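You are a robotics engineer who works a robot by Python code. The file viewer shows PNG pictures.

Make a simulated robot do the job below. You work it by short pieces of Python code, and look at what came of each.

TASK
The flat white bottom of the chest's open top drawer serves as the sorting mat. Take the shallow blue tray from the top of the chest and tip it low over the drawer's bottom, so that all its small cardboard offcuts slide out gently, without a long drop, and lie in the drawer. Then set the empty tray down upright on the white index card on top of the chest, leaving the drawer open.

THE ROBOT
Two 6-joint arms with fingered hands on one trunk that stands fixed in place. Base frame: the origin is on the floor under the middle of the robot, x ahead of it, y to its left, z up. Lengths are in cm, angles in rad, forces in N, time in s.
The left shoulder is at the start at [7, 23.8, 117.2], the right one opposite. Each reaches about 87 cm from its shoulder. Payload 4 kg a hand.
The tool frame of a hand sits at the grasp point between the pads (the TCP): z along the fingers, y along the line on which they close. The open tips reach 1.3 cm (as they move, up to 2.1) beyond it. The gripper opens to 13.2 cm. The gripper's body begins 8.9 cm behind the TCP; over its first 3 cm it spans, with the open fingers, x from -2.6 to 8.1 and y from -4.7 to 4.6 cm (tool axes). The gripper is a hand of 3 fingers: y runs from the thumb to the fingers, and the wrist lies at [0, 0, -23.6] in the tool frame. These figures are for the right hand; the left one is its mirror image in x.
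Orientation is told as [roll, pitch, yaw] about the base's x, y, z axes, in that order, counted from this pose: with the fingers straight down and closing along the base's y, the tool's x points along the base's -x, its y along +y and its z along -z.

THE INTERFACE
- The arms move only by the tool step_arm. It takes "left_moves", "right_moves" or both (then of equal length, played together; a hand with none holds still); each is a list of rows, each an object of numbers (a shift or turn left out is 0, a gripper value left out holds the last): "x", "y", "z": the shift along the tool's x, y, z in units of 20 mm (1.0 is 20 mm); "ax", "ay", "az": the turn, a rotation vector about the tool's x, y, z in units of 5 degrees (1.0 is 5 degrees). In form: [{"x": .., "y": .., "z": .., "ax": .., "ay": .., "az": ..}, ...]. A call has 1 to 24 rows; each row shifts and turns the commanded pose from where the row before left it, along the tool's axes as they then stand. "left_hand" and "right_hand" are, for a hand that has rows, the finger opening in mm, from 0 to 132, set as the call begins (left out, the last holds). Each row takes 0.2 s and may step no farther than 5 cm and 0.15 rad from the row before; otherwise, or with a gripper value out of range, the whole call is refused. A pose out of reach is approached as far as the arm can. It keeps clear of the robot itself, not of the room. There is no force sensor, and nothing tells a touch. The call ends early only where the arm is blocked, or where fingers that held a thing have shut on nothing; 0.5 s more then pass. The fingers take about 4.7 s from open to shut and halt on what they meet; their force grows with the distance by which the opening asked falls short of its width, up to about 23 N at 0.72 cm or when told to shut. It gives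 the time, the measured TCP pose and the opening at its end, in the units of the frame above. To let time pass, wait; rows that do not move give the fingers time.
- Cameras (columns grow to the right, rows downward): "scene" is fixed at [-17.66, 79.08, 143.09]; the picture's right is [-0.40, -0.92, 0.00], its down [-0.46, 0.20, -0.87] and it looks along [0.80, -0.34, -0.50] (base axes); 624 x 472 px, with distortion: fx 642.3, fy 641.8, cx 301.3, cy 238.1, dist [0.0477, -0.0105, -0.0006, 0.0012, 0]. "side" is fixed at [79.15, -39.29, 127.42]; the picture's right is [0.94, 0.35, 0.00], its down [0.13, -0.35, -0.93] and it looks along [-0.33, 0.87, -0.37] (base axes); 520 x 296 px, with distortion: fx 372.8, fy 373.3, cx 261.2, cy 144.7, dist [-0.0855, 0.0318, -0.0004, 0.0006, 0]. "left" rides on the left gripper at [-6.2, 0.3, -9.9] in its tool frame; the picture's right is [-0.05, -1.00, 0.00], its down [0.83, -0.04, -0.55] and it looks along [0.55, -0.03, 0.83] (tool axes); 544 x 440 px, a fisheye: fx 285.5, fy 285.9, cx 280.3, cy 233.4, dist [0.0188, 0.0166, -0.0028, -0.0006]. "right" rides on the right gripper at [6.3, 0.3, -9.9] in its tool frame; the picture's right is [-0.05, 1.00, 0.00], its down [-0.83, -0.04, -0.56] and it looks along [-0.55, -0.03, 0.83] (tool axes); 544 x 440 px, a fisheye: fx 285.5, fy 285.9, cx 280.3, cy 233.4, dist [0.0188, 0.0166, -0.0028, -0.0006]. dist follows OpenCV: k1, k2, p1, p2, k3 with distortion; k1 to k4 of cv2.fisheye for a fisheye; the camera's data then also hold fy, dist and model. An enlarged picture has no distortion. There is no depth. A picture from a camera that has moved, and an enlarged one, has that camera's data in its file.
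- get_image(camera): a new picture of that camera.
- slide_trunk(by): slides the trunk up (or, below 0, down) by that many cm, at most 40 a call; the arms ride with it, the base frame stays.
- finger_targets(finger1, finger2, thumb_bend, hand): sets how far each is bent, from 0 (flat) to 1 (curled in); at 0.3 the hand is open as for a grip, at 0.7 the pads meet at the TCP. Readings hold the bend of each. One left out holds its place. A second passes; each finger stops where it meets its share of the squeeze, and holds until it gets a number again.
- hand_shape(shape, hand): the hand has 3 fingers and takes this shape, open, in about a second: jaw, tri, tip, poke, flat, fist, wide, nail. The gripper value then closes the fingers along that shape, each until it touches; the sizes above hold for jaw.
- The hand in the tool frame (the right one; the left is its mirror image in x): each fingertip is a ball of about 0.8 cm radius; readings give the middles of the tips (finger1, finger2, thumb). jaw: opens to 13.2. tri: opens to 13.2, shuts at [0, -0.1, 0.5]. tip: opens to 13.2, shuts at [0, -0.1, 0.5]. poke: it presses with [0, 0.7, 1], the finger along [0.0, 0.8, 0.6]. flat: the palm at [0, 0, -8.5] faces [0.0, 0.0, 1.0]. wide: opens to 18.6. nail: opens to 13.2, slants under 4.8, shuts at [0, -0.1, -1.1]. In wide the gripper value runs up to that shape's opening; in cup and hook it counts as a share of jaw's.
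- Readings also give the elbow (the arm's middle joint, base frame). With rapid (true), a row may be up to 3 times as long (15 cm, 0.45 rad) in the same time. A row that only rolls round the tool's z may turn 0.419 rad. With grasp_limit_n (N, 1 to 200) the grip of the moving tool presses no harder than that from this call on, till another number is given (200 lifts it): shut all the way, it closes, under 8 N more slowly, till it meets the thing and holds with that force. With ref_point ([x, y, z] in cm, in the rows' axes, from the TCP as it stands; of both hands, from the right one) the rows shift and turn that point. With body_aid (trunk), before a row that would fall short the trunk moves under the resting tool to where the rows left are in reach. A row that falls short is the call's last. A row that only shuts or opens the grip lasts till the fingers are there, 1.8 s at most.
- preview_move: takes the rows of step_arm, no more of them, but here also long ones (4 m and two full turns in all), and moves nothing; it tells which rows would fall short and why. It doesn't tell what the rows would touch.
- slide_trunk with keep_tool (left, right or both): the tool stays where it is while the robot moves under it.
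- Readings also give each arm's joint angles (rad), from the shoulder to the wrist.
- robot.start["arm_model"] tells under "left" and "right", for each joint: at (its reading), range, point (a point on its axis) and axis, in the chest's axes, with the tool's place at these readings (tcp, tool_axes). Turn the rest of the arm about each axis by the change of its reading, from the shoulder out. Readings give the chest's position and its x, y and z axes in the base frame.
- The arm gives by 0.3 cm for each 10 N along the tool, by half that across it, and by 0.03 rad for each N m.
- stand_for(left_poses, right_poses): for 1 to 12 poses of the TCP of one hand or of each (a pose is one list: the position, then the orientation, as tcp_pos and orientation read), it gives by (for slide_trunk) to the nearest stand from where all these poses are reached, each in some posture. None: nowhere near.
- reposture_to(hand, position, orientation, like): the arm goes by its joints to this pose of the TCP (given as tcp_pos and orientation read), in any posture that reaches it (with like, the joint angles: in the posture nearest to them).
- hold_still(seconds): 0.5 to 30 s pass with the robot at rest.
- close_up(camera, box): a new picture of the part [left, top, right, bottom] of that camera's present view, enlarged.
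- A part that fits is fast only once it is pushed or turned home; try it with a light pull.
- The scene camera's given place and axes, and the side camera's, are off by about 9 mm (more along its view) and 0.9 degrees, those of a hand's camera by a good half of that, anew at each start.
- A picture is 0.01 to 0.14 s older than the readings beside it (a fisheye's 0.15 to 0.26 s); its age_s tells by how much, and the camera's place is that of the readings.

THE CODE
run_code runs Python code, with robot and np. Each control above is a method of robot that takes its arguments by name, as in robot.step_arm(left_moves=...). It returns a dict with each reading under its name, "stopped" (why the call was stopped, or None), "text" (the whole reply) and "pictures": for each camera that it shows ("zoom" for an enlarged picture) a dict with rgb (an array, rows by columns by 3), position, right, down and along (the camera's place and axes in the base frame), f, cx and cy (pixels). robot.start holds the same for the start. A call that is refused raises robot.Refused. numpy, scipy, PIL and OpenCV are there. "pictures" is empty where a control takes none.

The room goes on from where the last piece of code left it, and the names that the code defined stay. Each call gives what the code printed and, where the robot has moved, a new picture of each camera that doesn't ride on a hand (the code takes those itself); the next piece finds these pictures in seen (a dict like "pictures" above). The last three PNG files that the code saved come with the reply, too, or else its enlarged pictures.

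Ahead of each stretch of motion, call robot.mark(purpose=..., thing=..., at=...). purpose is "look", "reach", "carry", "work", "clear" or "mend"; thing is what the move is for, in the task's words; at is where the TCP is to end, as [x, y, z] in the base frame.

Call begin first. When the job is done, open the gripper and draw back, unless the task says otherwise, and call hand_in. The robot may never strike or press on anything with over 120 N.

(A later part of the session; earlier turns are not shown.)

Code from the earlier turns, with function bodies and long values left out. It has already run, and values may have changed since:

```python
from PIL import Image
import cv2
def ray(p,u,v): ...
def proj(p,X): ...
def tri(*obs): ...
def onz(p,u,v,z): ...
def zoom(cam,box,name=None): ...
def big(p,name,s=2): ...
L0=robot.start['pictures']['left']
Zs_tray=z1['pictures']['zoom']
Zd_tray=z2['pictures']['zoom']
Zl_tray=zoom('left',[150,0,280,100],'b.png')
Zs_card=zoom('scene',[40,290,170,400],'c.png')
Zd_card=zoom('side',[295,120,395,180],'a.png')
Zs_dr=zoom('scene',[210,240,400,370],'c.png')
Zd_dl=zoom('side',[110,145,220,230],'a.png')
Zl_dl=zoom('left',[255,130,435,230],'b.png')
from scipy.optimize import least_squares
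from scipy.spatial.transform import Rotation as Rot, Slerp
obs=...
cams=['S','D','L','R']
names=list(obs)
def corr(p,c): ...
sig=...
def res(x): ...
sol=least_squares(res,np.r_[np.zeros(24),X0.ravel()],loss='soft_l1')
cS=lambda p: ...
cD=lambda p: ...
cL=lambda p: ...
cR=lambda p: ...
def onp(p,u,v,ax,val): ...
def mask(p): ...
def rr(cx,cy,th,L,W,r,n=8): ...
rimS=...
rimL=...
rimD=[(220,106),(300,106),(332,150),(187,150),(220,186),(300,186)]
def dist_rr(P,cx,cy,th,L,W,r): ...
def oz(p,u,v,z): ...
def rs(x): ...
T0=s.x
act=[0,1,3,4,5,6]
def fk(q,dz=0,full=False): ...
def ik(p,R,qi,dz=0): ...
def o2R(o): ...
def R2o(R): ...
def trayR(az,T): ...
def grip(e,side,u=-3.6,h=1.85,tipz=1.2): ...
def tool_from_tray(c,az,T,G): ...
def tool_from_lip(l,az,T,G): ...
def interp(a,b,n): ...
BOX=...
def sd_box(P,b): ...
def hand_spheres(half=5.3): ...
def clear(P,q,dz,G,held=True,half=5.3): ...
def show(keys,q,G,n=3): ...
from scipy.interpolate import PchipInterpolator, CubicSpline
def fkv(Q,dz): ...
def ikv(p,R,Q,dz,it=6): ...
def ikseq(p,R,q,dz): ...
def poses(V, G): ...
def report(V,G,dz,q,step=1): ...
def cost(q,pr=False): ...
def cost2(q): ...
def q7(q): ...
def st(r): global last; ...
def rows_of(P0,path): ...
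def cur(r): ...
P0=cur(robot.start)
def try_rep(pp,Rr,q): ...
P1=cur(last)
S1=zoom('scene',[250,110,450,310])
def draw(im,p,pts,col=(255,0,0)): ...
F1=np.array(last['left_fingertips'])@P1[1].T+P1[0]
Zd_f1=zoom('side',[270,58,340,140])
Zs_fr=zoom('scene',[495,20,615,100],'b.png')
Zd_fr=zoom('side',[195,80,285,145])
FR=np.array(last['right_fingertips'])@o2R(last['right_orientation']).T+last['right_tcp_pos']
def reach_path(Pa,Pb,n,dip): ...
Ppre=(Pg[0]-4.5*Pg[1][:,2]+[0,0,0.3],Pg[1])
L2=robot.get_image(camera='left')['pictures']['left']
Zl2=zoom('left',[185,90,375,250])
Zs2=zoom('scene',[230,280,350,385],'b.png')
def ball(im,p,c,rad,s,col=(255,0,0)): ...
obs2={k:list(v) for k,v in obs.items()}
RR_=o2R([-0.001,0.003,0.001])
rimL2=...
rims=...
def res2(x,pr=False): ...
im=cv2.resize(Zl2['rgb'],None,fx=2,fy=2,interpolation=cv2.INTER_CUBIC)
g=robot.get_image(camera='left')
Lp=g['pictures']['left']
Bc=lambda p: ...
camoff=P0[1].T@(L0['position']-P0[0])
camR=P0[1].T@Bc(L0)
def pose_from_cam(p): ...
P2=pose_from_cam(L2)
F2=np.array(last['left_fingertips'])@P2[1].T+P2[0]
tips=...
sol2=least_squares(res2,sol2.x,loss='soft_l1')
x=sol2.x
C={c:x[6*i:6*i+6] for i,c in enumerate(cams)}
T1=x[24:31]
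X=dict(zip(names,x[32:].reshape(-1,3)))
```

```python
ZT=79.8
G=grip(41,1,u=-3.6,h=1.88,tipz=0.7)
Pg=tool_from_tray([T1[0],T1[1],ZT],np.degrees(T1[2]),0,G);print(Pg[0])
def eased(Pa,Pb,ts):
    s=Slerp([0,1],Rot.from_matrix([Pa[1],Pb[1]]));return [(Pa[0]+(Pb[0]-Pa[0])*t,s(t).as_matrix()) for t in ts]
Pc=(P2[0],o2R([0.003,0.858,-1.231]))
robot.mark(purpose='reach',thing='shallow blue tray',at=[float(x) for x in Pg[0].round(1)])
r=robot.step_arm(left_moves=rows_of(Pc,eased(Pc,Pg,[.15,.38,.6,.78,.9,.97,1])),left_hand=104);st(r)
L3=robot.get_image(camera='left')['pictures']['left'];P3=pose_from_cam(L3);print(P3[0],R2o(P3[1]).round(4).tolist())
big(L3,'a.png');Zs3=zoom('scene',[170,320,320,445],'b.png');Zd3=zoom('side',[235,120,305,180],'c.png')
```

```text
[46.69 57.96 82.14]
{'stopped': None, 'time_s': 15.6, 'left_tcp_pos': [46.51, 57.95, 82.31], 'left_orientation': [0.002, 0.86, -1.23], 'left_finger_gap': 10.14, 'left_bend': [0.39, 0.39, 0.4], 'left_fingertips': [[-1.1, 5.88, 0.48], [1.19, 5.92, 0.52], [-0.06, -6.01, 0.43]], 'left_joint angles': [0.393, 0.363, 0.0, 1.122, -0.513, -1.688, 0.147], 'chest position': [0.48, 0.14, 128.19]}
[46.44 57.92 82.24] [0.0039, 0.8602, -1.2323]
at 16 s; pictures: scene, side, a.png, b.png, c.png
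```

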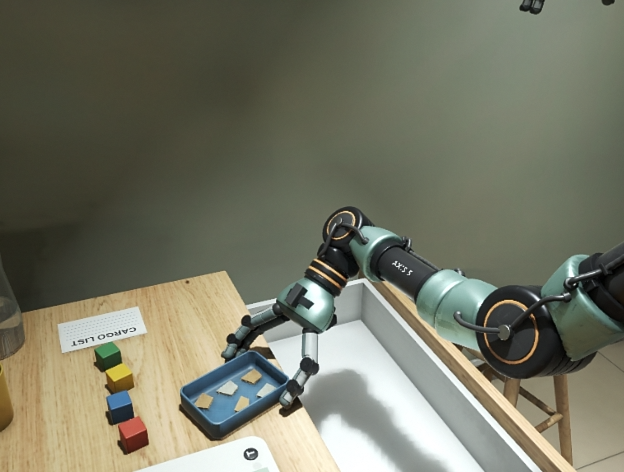

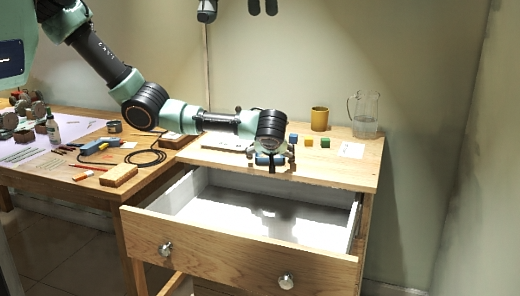

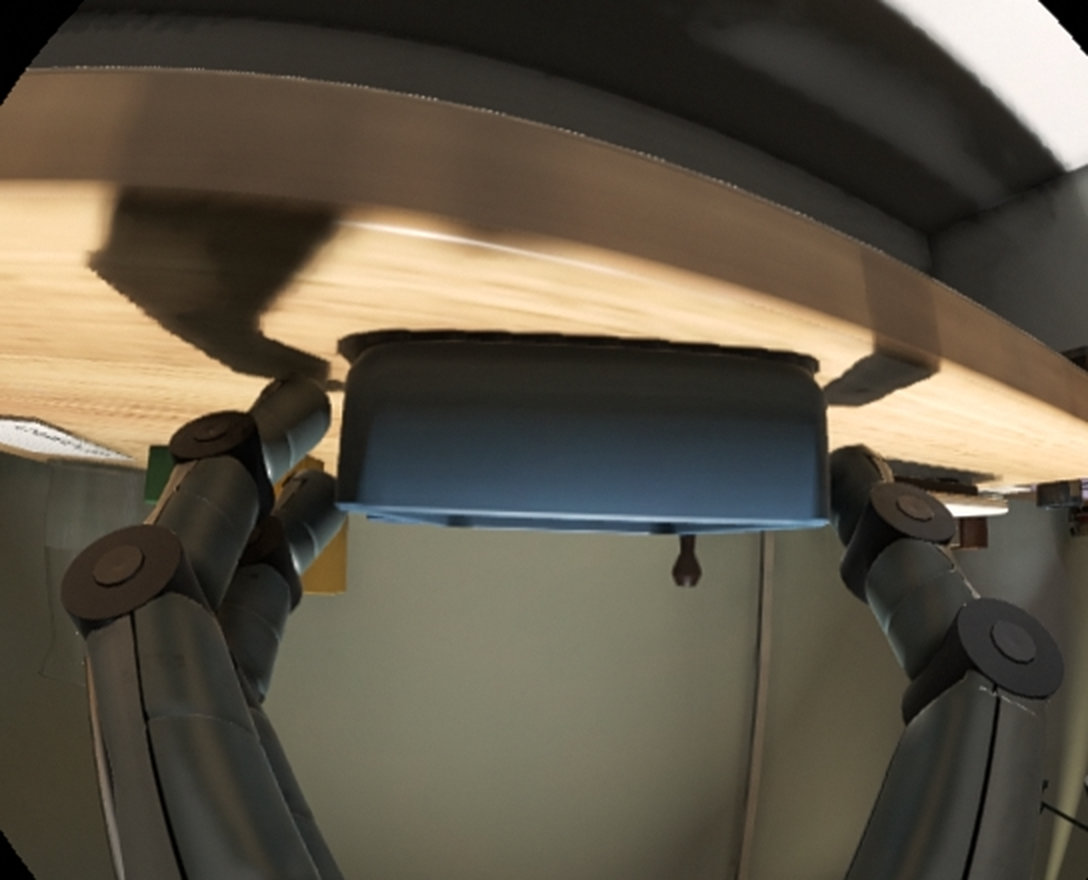

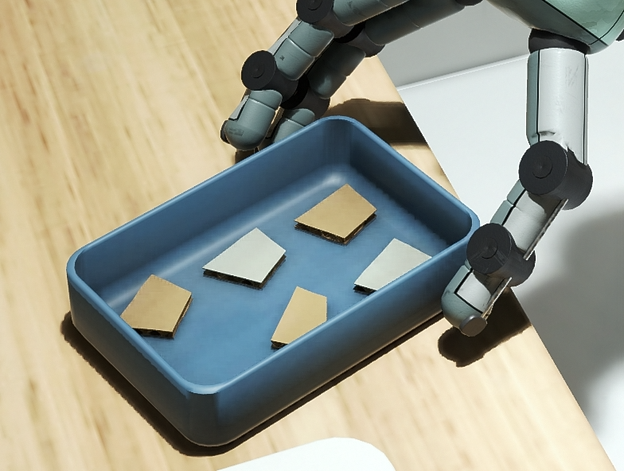

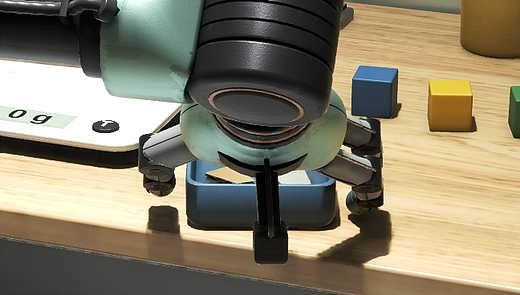

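```python
d=P3[1].T@np.array([0.2,0.07,-0.3])/2
r=robot.step_arm(left_moves=[dict(x=float(d[0]),y=float(d[1]),z=float(d[2]))]);st(r)
r=robot.step_arm(left_moves=[{}],left_hand=0,grasp_limit_n=15);st(r)
L4=robot.get_image(camera='left')['pictures']['left'];P4=pose_from_cam(L4);print(P4[0],R2o(P4[1]).round(4).tolist())
big(L4,'a.png');Zs4=zoom('scene',[170,320,320,445],'b.png');Zd4=zoom('side',[235,120,305,180],'c.png')
```

```text
{'stopped': None, 'time_s': 16.3, 'left_tcp_pos': [46.7, 58.11, 82.19], 'left_orientation': [0.006, 0.857, -1.228], 'left_finger_gap': 10.21, 'left_bend': [0.39, 0.39, 0.39], 'left_fingertips': [[-1.1, 5.88, 0.48], [1.19, 5.92, 0.52], [-0.06, -6.01, 0.43]], 'left_joint angles': [0.405, 0.361, 0.0, 1.098, -0.517, -1.674, 0.154], 'chest position': [0.44, 0.11, 128.2]}
{'stopped': None, 'time_s': 18.6, 'left_tcp_pos': [46.74, 58.11, 82.19], 'left_orientation': [0.007, 0.851, -1.226], 'left_finger_gap': 8.3, 'left_bend': [0.45, 0.45, 0.44], 'left_fingertips': [[-1.24, 4.86, 0.52], [1.22, 4.94, 0.43], [0.08, -5.24, 0.42]], 'left_joint angles': [0.403, 0.365, 0.0, 1.101, -0.508, -1.674, 0.15], 'chest position': [0.45, 0.1, 128.19]}
[46.89 58.13 82.01] [0.0101, 0.8543, -1.2282]
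at 19 s; pictures: scene, side, a.png, b.png, c.png
```

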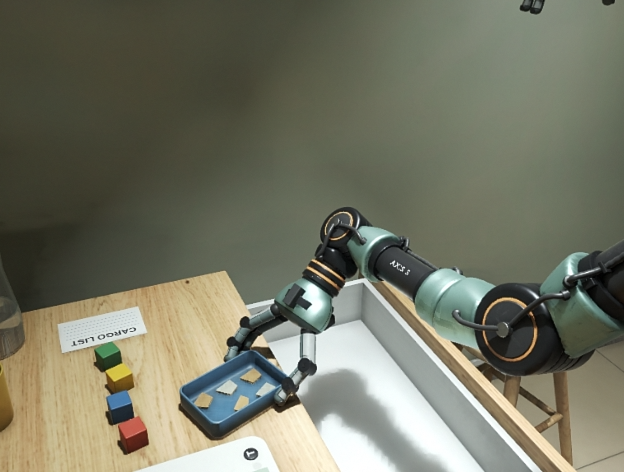

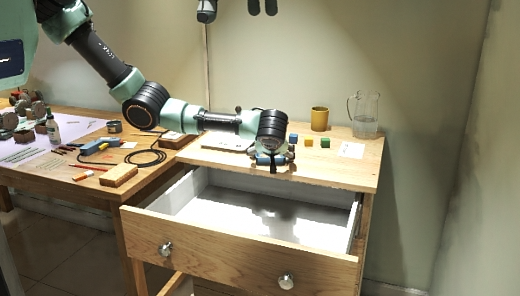

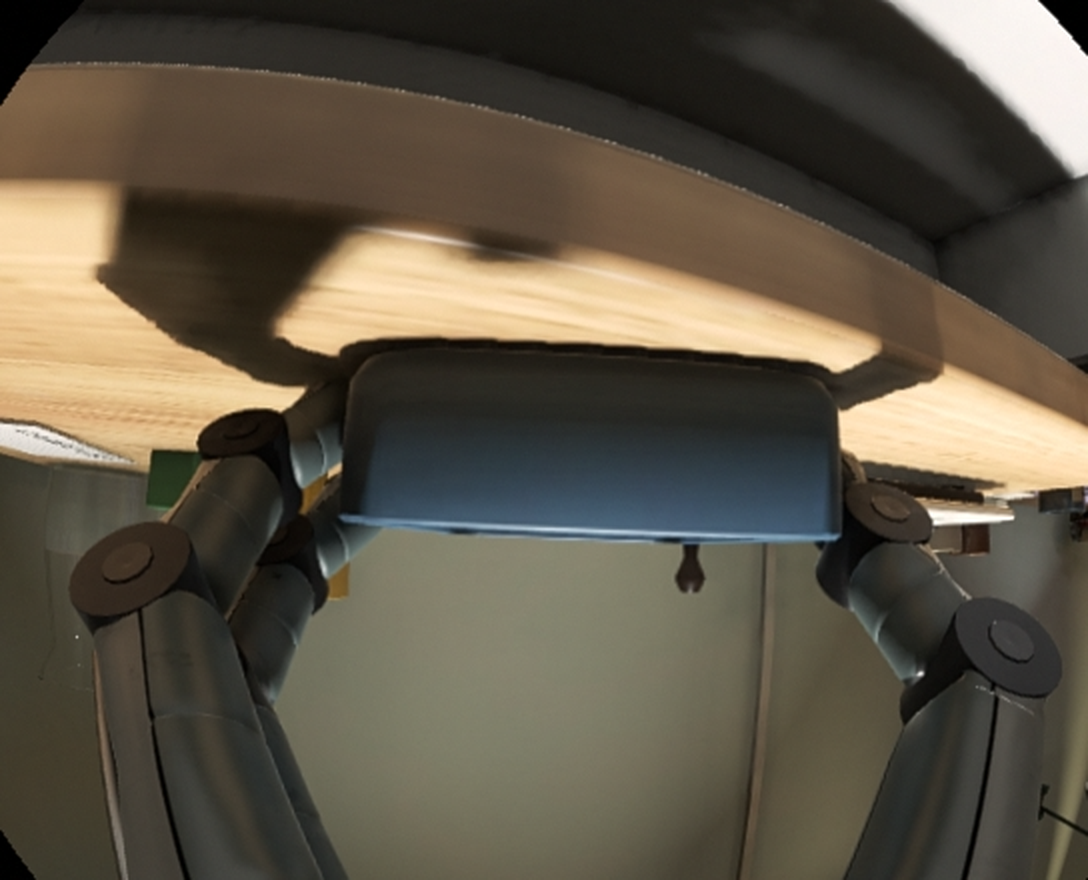

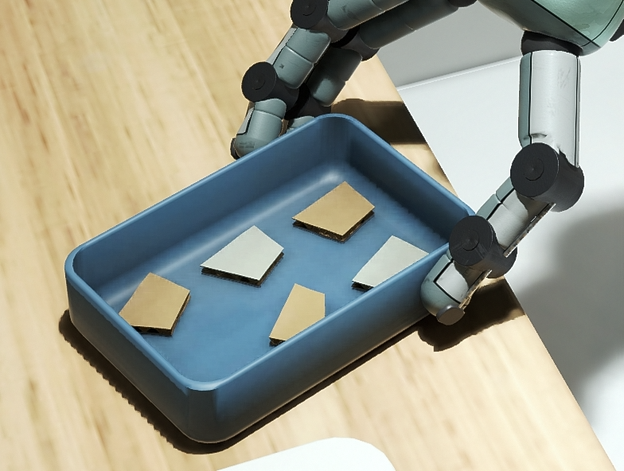

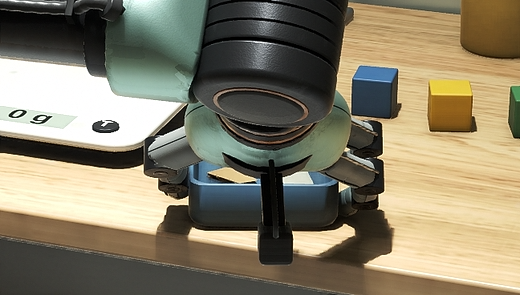

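```python
BOX.update({'top':([16.2,53.5,77.4],[78.2,100,79.85]),'floor':([20,26,60],[73.8,65,65.25]),'wnear':([20.4,26.4,60],[21.8,65,74.3]),'wfar':([72.3,26.4,60],[73.8,65,74.3]),
'wfront':([20,26.4,60],[73.8,27.7,74.3]),'panel':([17.4,24.8,60],[76.8,26.45,77.4]),'scale':([20,60.9,79],[37.1,82.5,82.0]),'table':([-100,33,0],[10.5,100,79]),'cubes':([41.4,74.1,79],[56,77.8,82.7]),'jug':([64.5,87,79],[76.5,97,100])})
GC=np.array([59.65,76.7,81.2])
P4=(np.array([46.76,58.09,82.05]),o2R([0.006,0.856,-1.229]))
Rt0=trayR(109.3,0);c0=np.array([45.42,61.9,ZT])
G=(Rt0.T@(P4[0]-c0),Rt0.T@P4[1]);print(G)
q4_=np.array(last['left_joint angles'])[act]
K=np.array([[45.42,61.9,79.8,109.3,0],[45.7,61.0,81.8,109.3,0],[47.3,53,82.4,110,0],[48,44.2,80.6,113,2.5],[47,43.4,74.5,120,8],[45.8,43.2,69.3,128,14],[46.3,42.3,67.3,138,26],[48.5,40.5,67.2,150,48],[51.5,38.8,67.0,160,75],[54.2,37.5,66.8,162,100],[56,37.0,66.8,162,120],[57,37,67.1,162,135],[57.5,37,69,162,145]])
s=np.arange(len(K));PC=PchipInterpolator(s,K);V=PC(np.linspace(0,s[-1],25))
Q=report(V,G,11.1,q4_)
p,R=poses(V,G);print(robot.preview_move(left_moves=rows_of((p[0],R[0]),list(zip(p[1:],R[1:]))))['text'])
```

```text
(array([-4.04, -0.01,  2.25]), array([[ 0.66,  0.  ,  0.76],
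       [ 0.  , -1.  , -0.  ],
       [ 0.76,  0.  , -0.66]]))
[ 45.4  61.9  79.8 109.3   0. ] [ 0.41  0.36  1.08 -0.52 -1.66  0.15] e0.0 [46.8 58.1 82. ] fing/top -0.3 tray/top -0.0
[ 45.5  61.7  81.  109.3   0. ] [ 0.41  0.36  1.12 -0.51 -1.7   0.13] e0.0 [46.8 57.8 83.3] fing/top 0.9 tray/top 1.2
[ 45.7  61.   81.8 109.3   0. ] [ 0.41  0.36  1.15 -0.52 -1.73  0.12] e0.0 [47.  57.2 84. ] fing/top 1.7 tray/top 2.0
[ 46.4  57.8  82.2 109.5   0. ] [ 0.42  0.29  1.18 -0.58 -1.77  0.12] e0.0 [47.8 54.  84.5] fing/top 2.1 tray/top 2.4
[ 47.3  53.   82.4 110.    0. ] [ 0.44  0.19  1.19 -0.68 -1.82  0.14] e0.0 [48.7 49.2 84.6] tray/top 2.6 fing/top 3.1
[ 47.8  47.7  81.8 111.1   0.8] [ 0.46  0.08  1.18 -0.75 -1.86  0.18] e0.0 [49.2 44.  84.2] tray/top 2.0 fing/top 6.7
[ 48.   44.2  80.6 113.    2.5] [ 0.48  0.02  1.13 -0.76 -1.88  0.25] e0.0 [49.6 40.5 83.3] tray/top 2.2 cam/panel 6.6
[ 47.6  43.7  77.9 116.1   5. ] [ 0.5   0.03  1.05 -0.69 -1.86  0.34] e0.0 [49.4 40.1 81.1] tray/top 2.6 cam/panel 4.9
[ 47.   43.4  74.5 120.    8. ] [ 0.52  0.05  0.95 -0.59 -1.81  0.45] e0.0 [49.  40.  78.2] tray/top 2.6 cam/panel 3.1
[ 46.3  43.3  71.6 123.8  10.7] [ 0.54  0.08  0.87 -0.51 -1.76  0.53] e0.0 [48.4 40.1 75.7] cam/panel 2.3 cam/wfront 3.8
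[ 45.8  43.2  69.3 128.   14. ] [ 0.55  0.1   0.82 -0.41 -1.72  0.61] e0.0 [48.1 40.3 74. ] cam/panel 2.6 cam/wfront 3.2
[ 45.9  42.9  68.  132.7  19.1] [ 0.55  0.14  0.84 -0.29 -1.71  0.66] e0.0 [48.4 40.2 73.5] cam/panel 3.6 cam/wfront 4.0
[ 46.3  42.3  67.3 138.   26. ] [ 0.5   0.19  0.95 -0.13 -1.73  0.72] e0.0 [48.8 40.1 73.9] cam/panel 4.9 cam/wfront 5.9
[ 47.2  41.5  67.2 144.   35.9] [ 0.43  0.27  1.12  0.09 -1.73  0.82] e0.0 [49.5 39.8 75.2] fing/wfront 6.2 fing/panel 7.0
[ 48.5  40.5  67.2 150.   48. ] [ 0.32  0.36  1.3   0.33 -1.65  0.95] e0.0 [50.4 39.4 76.5] fing/wfront 6.1 fing/panel 6.7
[ 50.   39.6  67.1 155.9  61.3] [ 0.18  0.47  1.46  0.56 -1.46  1.1 ] e0.0 [51.1 39.1 77.4] fing/wfront 5.9 fing/panel 6.2
[ 51.5  38.8  67.  160.   75. ] [ 0.02  0.55  1.57  0.72 -1.16  1.19] e0.0 [51.8 38.7 77.7] fing/wfront 5.4 fing/panel 5.7
[ 52.9  38.1  66.9 161.4  88. ] [-0.11  0.59  1.58  0.85 -0.84  1.14] e0.0 [52.4 38.3 77.4] fing/wfront 4.9 fing/panel 5.3
[ 54.2  37.5  66.8 162.  100. ] [-0.18  0.58  1.53  1.09 -0.55  0.92] e0.0 [52.8 38.  77.3] fing/wfront 4.5 tray/wfront 4.8
[ 55.2  37.2  66.8 162.  110.6] [-0.2   0.54  1.42  1.62 -0.4   0.35] e0.0 [53.2 37.8 76.9] tray/wfront 4.2 fing/wfront 4.3
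[ 56.   37.   66.8 162.  120. ] [-0.16  0.49  1.25  2.25 -0.45 -0.33] e0.0 [53.5 37.8 76.3] tray/wfront 3.8 fing/wfront 4.1
[ 56.6  37.   66.9 162.  128.1] [-0.09  0.44  1.04  2.58 -0.64 -0.7 ] e0.0 [53.6 38.  75.6] wrist/top 3.4 tray/wfront 3.7
[ 57.   37.   67.1 162.  135. ] [ 0.01  0.39  0.8   2.71 -0.86 -0.89] e0.0 [53.8 38.1 75.1] wrist/top 3.3 tray/wfront 3.6
[ 57.3  37.   67.8 162.  140.6] [ 0.14  0.36  0.53  2.76 -1.08 -0.99] e0.0 [53.9 38.1 75. ] tray/wfront 3.5 wrist/top 3.7
[ 57.5  37.   69.  162.  145. ] [ 0.23  0.35  0.35  2.79 -1.23 -1.04] e0.2 [53.9 38.2 75.6] wrist/floor 2.9 tray/wfront 3.5
every row is in reach
left fingertips at the last pose, as now bent (base frame): [[55.9, 42.7, 76.8], [56.1, 42.7, 74.5], [52.8, 33.1, 75.7]]
at 19 s; pictures: scene, side
```

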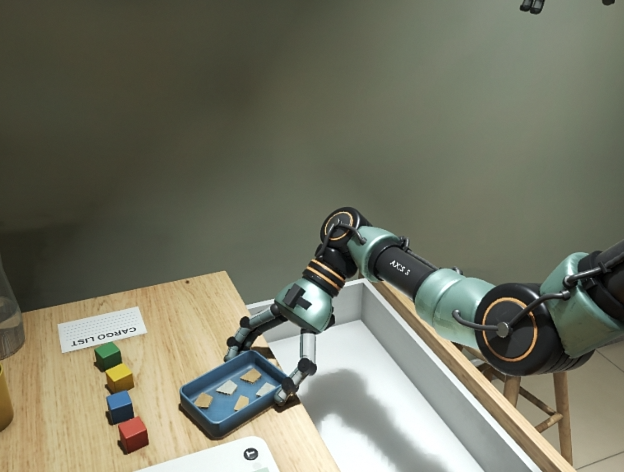

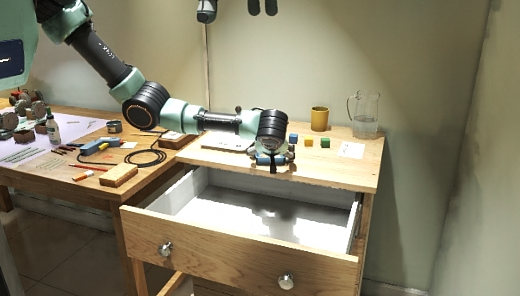

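```python
def go(Vs,**kw):
    global Pcmd
    p,R=poses(np.atleast_2d(Vs),G);path=list(zip(p,R))
    r=robot.step_arm(left_moves=rows_of(Pcmd,path),**kw);st(r);Pcmd=path[-1]
    print('aim',Pcmd[0],'err',cur(r)[0]-Pcmd[0],np.degrees(Rot.from_matrix(cur(r)[1]@Pcmd[1].T).as_rotvec()));return r
Pcmd=P4
robot.mark(purpose='carry',thing='shallow blue tray',at=[48.1,40.3,74.0])
go(PC([.15,.4,.75,1.05,1.2]))
L5=robot.get_image(camera='left')['pictures']['left']
Image.fromarray(np.vstack([L4['rgb'][130:330],L5['rgb'][130:330]])).resize((1088,800),Image.LANCZOS).save('a.png');Zs5=zoom('scene',[170,310,320,435],'b.png');Zd5=zoom('side',[235,115,305,175],'c.png')
```

```text
{'stopped': None, 'time_s': 20.0, 'left_tcp_pos': [47.24, 56.49, 84.16], 'left_orientation': [-0.003, 0.852, -1.235], 'left_finger_gap': 8.24, 'left_bend': [0.45, 0.45, 0.45], 'left_fingertips': [[-1.24, 4.86, 0.52], [1.15, 4.91, 0.48], [-0.07, -5.3, 0.4]], 'left_joint angles': [0.405, 0.344, 0.0, 1.18, -0.531, -1.749, 0.115], 'chest position': [0.48, 0.12, 128.19]}
aim [47.24 56.42 84.23] err [ 0.    0.07 -0.07] [-0.33  0.24  0.01]
at 20 s; pictures: scene, side, a.png, b.png, c.png
```

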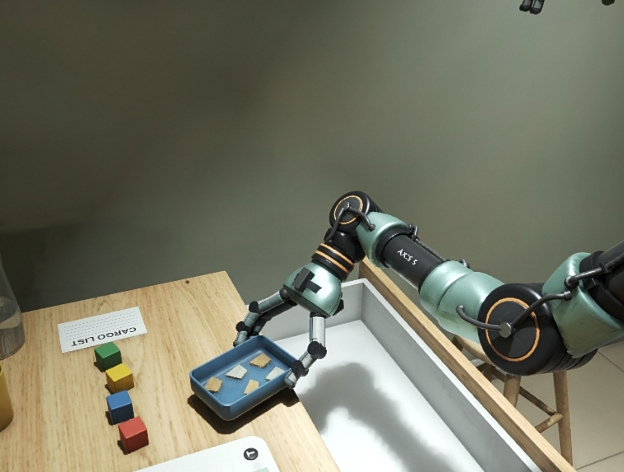

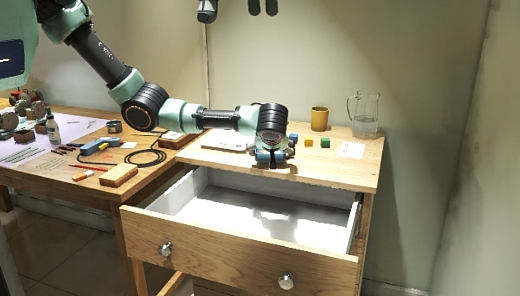

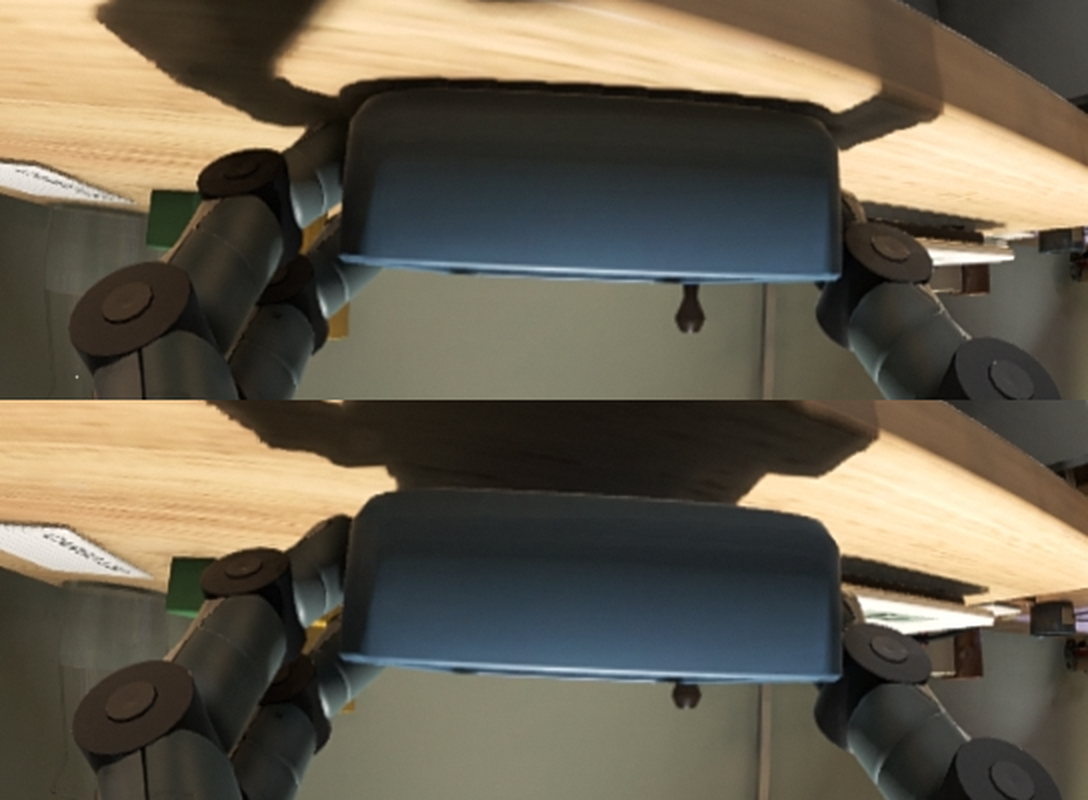

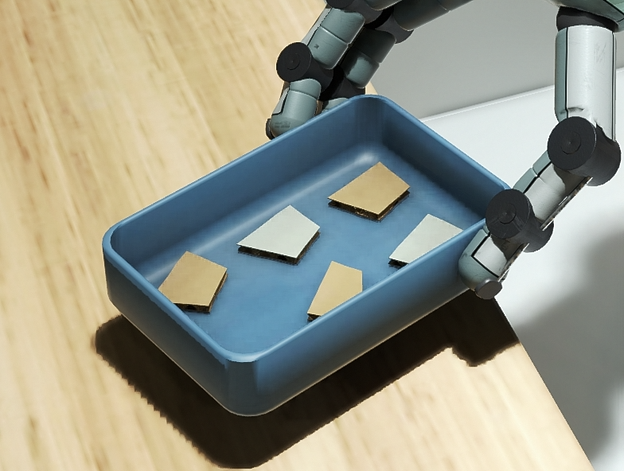

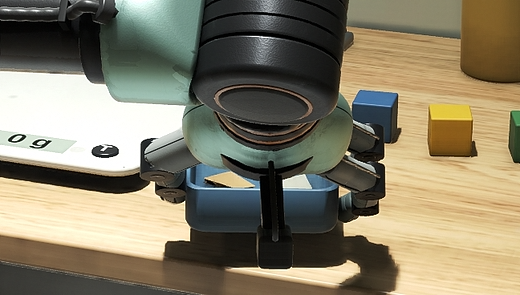

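```python
def timed(F,s0,s1,n,ramp0=.2,ramp1=.2,wrot=15):
    ss=np.linspace(s0,s1,300);p,R=poses(F(ss),G)
    d=np.r_[0,np.cumsum(np.hypot(np.linalg.norm(np.diff(p,axis=0),axis=1),wrot*Rot.from_matrix(R[1:]@R[:-1].transpose(0,2,1)).magnitude()))]
    t=(np.arange(n)+.5)/n;v=np.minimum(1,np.minimum(t/ramp0+.1,(1-t)/ramp1+.1));c=np.cumsum(v)/v.sum()
    return F(np.interp(c*d[-1],d,ss))
go(timed(PC,1.2,5,22))
L6=robot.get_image(camera='left')['pictures']['left'];big(L6,'a.png')
Zs6=zoom('scene',[270,280,480,470],'b.png');Zd6=zoom('side',[205,150,325,250],'c.png')
```

```text
{'stopped': None, 'time_s': 24.6, 'left_tcp_pos': [48.12, 40.13, 73.96], 'left_orientation': [0.003, 0.613, -0.91], 'left_finger_gap': 8.24, 'left_bend': [0.45, 0.45, 0.45], 'left_fingertips': [[-1.24, 4.86, 0.52], [1.15, 4.91, 0.48], [-0.07, -5.3, 0.4]], 'left_joint angles': [0.529, 0.099, 0.0, 0.857, -0.419, -1.737, 0.599], 'chest position': [0.51, 0.11, 128.19]}
aim [48.11 40.26 74.02] err [ 0.01 -0.13 -0.06] [ 0.02  0.1  -0.32]
at 25 s; pictures: scene, side, a.png, b.png, c.png
```

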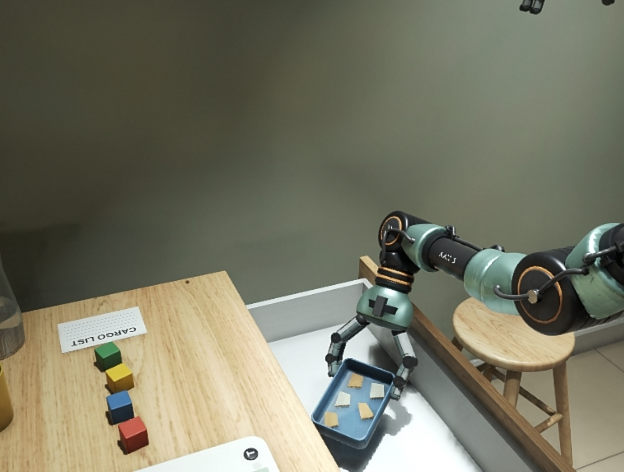

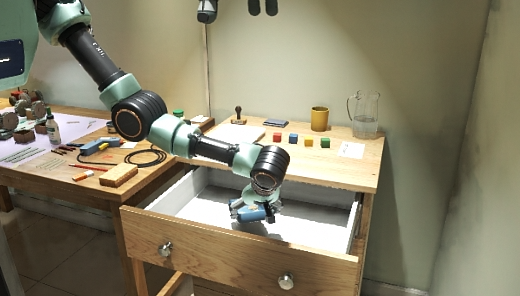

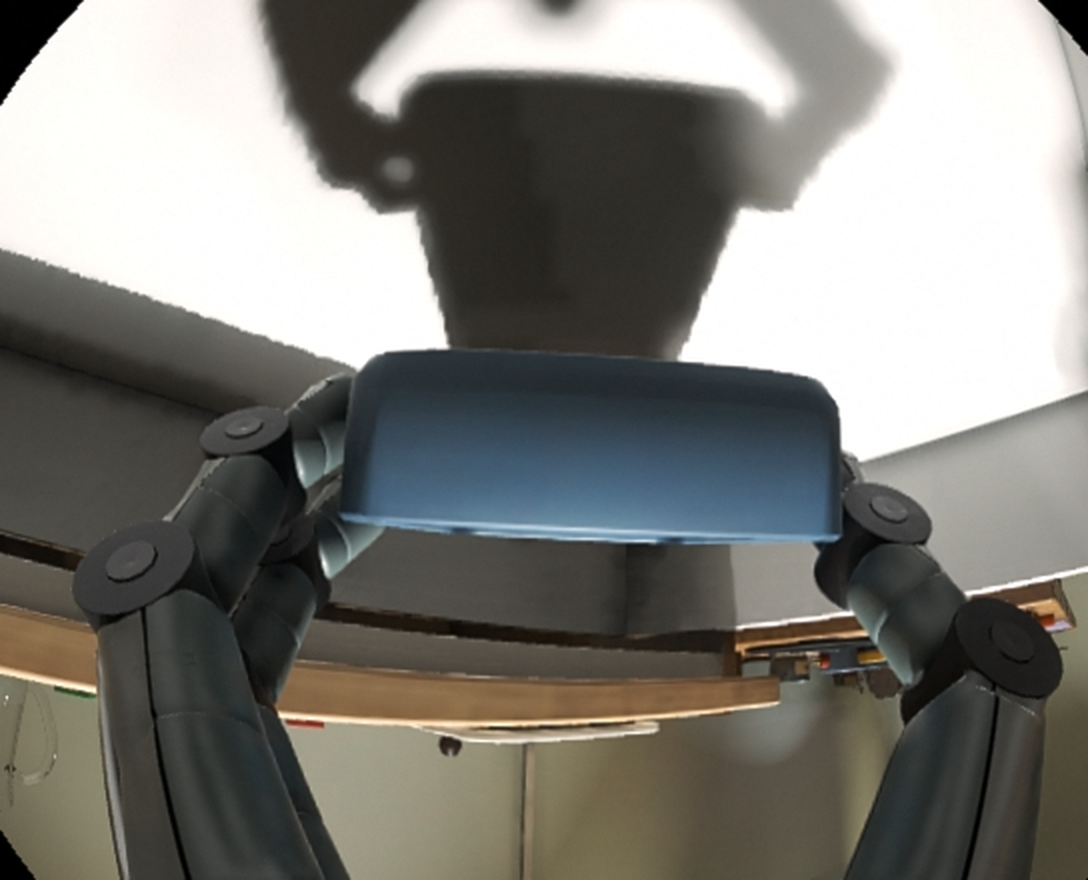

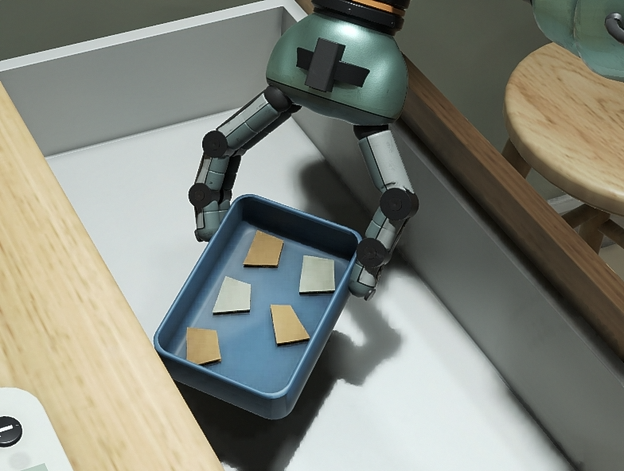

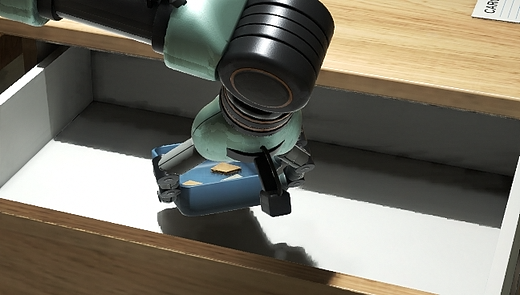

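```python
for u,v in ((870,459),(980,427),(1080,392)): print(onp(cL(L6),u/2,v/2,0,21.85))
for u,v in ((2,345),(110,381),(210,411)): print(onp(cL(L6),u/2,v/2,1,63.95))
print([onz(cD(Zd6),u,v,65.2) for u,v in ((95,113),(2,198),(500,197))])
Vs=timed(PC,5,8.2,24,.15,.15);print(Vs)
```

```text
[21.85 42.71 64.96]
[21.85 35.54 65.11]
[21.85 29.35 65.01]
[67.01 63.95 65.15]
[60.33 63.95 65.2 ]
[54.33 63.95 65.13]
[array([23.47, 61.36, 65.2 ]), array([22.83, 42.15, 65.2 ]), array([70.56, 59.59, 65.2 ])]
[[ 45.8   43.17  69.11 128.6   14.55]
 [ 45.83  43.1   68.71 129.87  15.82]
 [ 45.9   42.95  68.18 131.81  17.95]
 [ 46.03  42.72  67.68 134.16  20.8 ]
 [ 46.18  42.48  67.39 136.36  23.72]
 [ 46.33  42.26  67.29 138.39  26.57]
 [ 46.54  42.02  67.27 140.24  29.41]
 [ 46.81  41.78  67.26 141.97  32.29]
 [ 47.11  41.53  67.24 143.62  35.22]
 [ 47.43  41.28  67.24 145.22  38.19]
 [ 47.76  41.02  67.23 146.77  41.22]
 [ 48.1   40.78  67.22 148.28  44.31]
 [ 48.44  40.54  67.2  149.76  47.46]
 [ 48.78  40.31  67.18 151.22  50.68]
 [ 49.14  40.09  67.16 152.72  53.92]
 [ 49.5   39.88  67.14 154.2   57.2 ]
 [ 49.88  39.66  67.11 155.63  60.53]
 [ 50.26  39.45  67.09 156.98  63.92]
 [ 50.65  39.24  67.06 158.2   67.38]
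 [ 51.05  39.04  67.03 159.22  70.91]
 [ 51.45  38.83  67.   159.94  74.53]
 [ 51.77  38.66  66.98 160.31  77.45]
 [ 51.98  38.55  66.96 160.53  79.34]
 [ 52.08  38.5   66.95 160.63  80.21]]
at 25 s; pictures: none, as the robot has not moved
```

```python
robot.mark(purpose='work',thing='shallow blue tray, tipped low over the drawer bottom',at=[53.6,38.0,75.6])
go(Vs)
L7=robot.get_image(camera='left')['pictures']['left'];big(L7,'a.png')
Zs7=zoom('scene',[290,300,440,440],'b.png');Zd7=zoom('side',[225,160,325,250],'c.png')
```

```text
{'stopped': None, 'time_s': 29.8, 'left_tcp_pos': [52.1, 38.48, 77.71], 'left_orientation': [-0.006, -0.548, -0.335], 'left_finger_gap': 8.23, 'left_bend': [0.45, 0.45, 0.45], 'left_fingertips': [[-1.24, 4.86, 0.52], [1.15, 4.91, 0.48], [-0.07, -5.3, 0.4]], 'left_joint angles': [-0.045, 0.581, 0.0, 1.595, 0.78, -1.03, 1.189], 'chest position': [0.33, 0.25, 128.17]}
aim [52.03 38.52 77.68] err [ 0.07 -0.04  0.03] [-0.37 -0.12 -0.23]
at 30 s; pictures: scene, side, a.png, b.png, c.png
```

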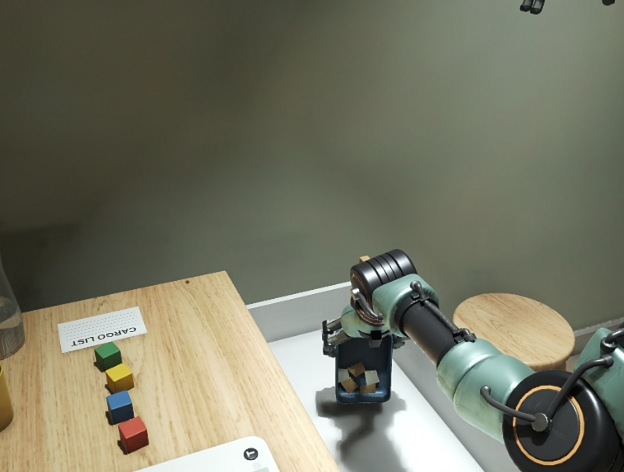

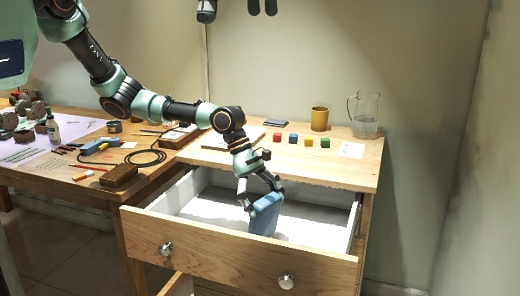

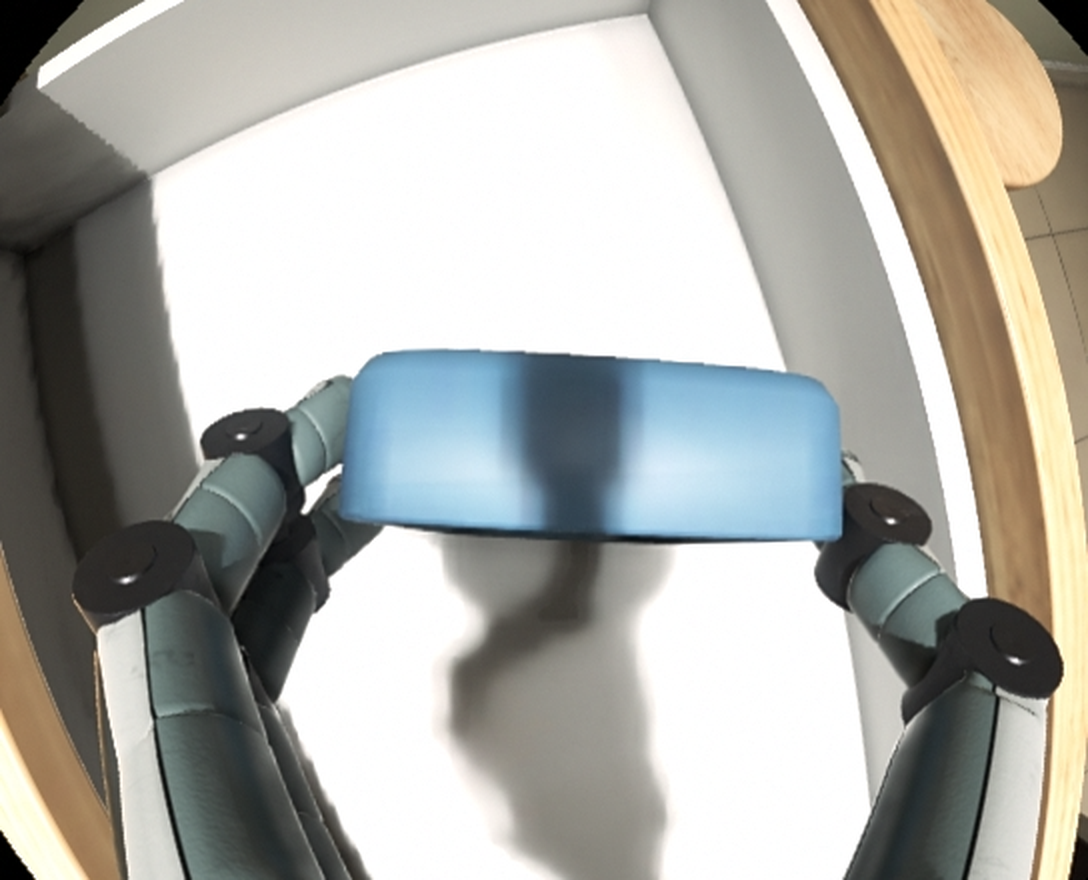

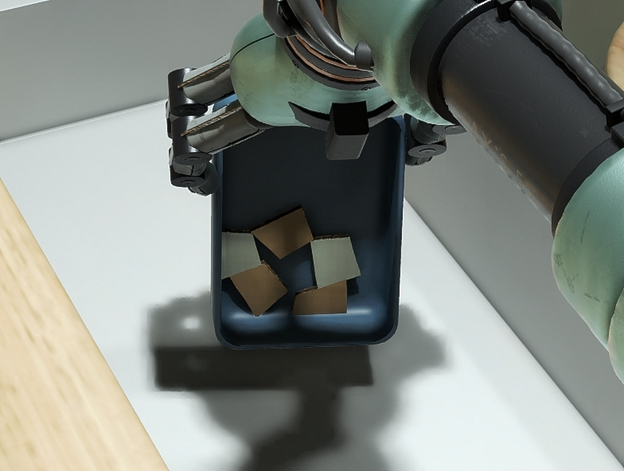

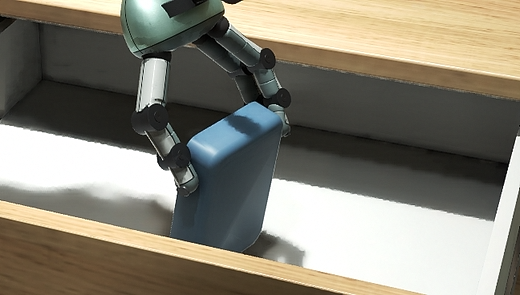

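```python
P7=pose_from_cam(L7);print(P7[0])
def tray_pose(P): Rt=P[1]@G[1].T;return P[0]-Rt@G[0],Rt
def overlay(p,P,s=2):
    c,Rt=tray_pose(P);im=cv2.resize(p['rgb'],None,fx=s,fy=s,interpolation=cv2.INTER_CUBIC);o=rr(0,0,0,13,9,1.2)
    for z,col in ((3,(255,0,0)),(0,(0,255,0))):
        uv=proj(p,np.c_[o,np.full(len(o),z)]@Rt.T+c)*s+(s-1)/2;cv2.polylines(im,[uv.round().astype(np.int32)],True,col,1)
    return Image.fromarray(im)
overlay(cS(Zs7),P7).save('a.png');overlay(cD(Zd7),P7).save('b.png');overlay(cL(L7),P7).save('c.png')
print('floor corner',tri((cL(L7),648/2,14/2),(cS(Zs_dr),495,283)),[onp(cL(L7),u/2,v/2,1,27.65) for u,v in ((648,14),(745,250),(860,720))],onp(cL(L7),22/2,252/2,1,63.95))
c,Rt=tray_pose(P7)
for u,v in ((283,235),(335,260),(240,252),(258,288),(320,300)):
    o,d=ray(cS(Zs7),u,v);o=Rt.T@(o-c);d=Rt.T@d;a=o+d*(.75-o[2])/d[2];print(a,Rt@a+c)
```

```text
[52.17 38.47 77.72]
floor corner (array([72.93, 27.4 , 64.97]), [0.01, 0.01]) [array([72.53, 27.65, 65.46]), array([59.02, 27.65, 65.  ]), array([35.27, 27.65, 64.93])] [72.65 63.95 65.78]
[ 1.69 -0.74  0.75] [52.9  38.97 71.82]
[3.21 1.89 0.75] [51.78 36.58 70.33]
[ 2.58 -2.84  0.75] [53.46 41.   70.94]
[ 4.67 -1.9   0.75] [52.81 40.23 68.88]
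[5.48 1.21 0.75] [51.64 37.33 68.09]
at 30 s; pictures: a.png, b.png, c.png
```

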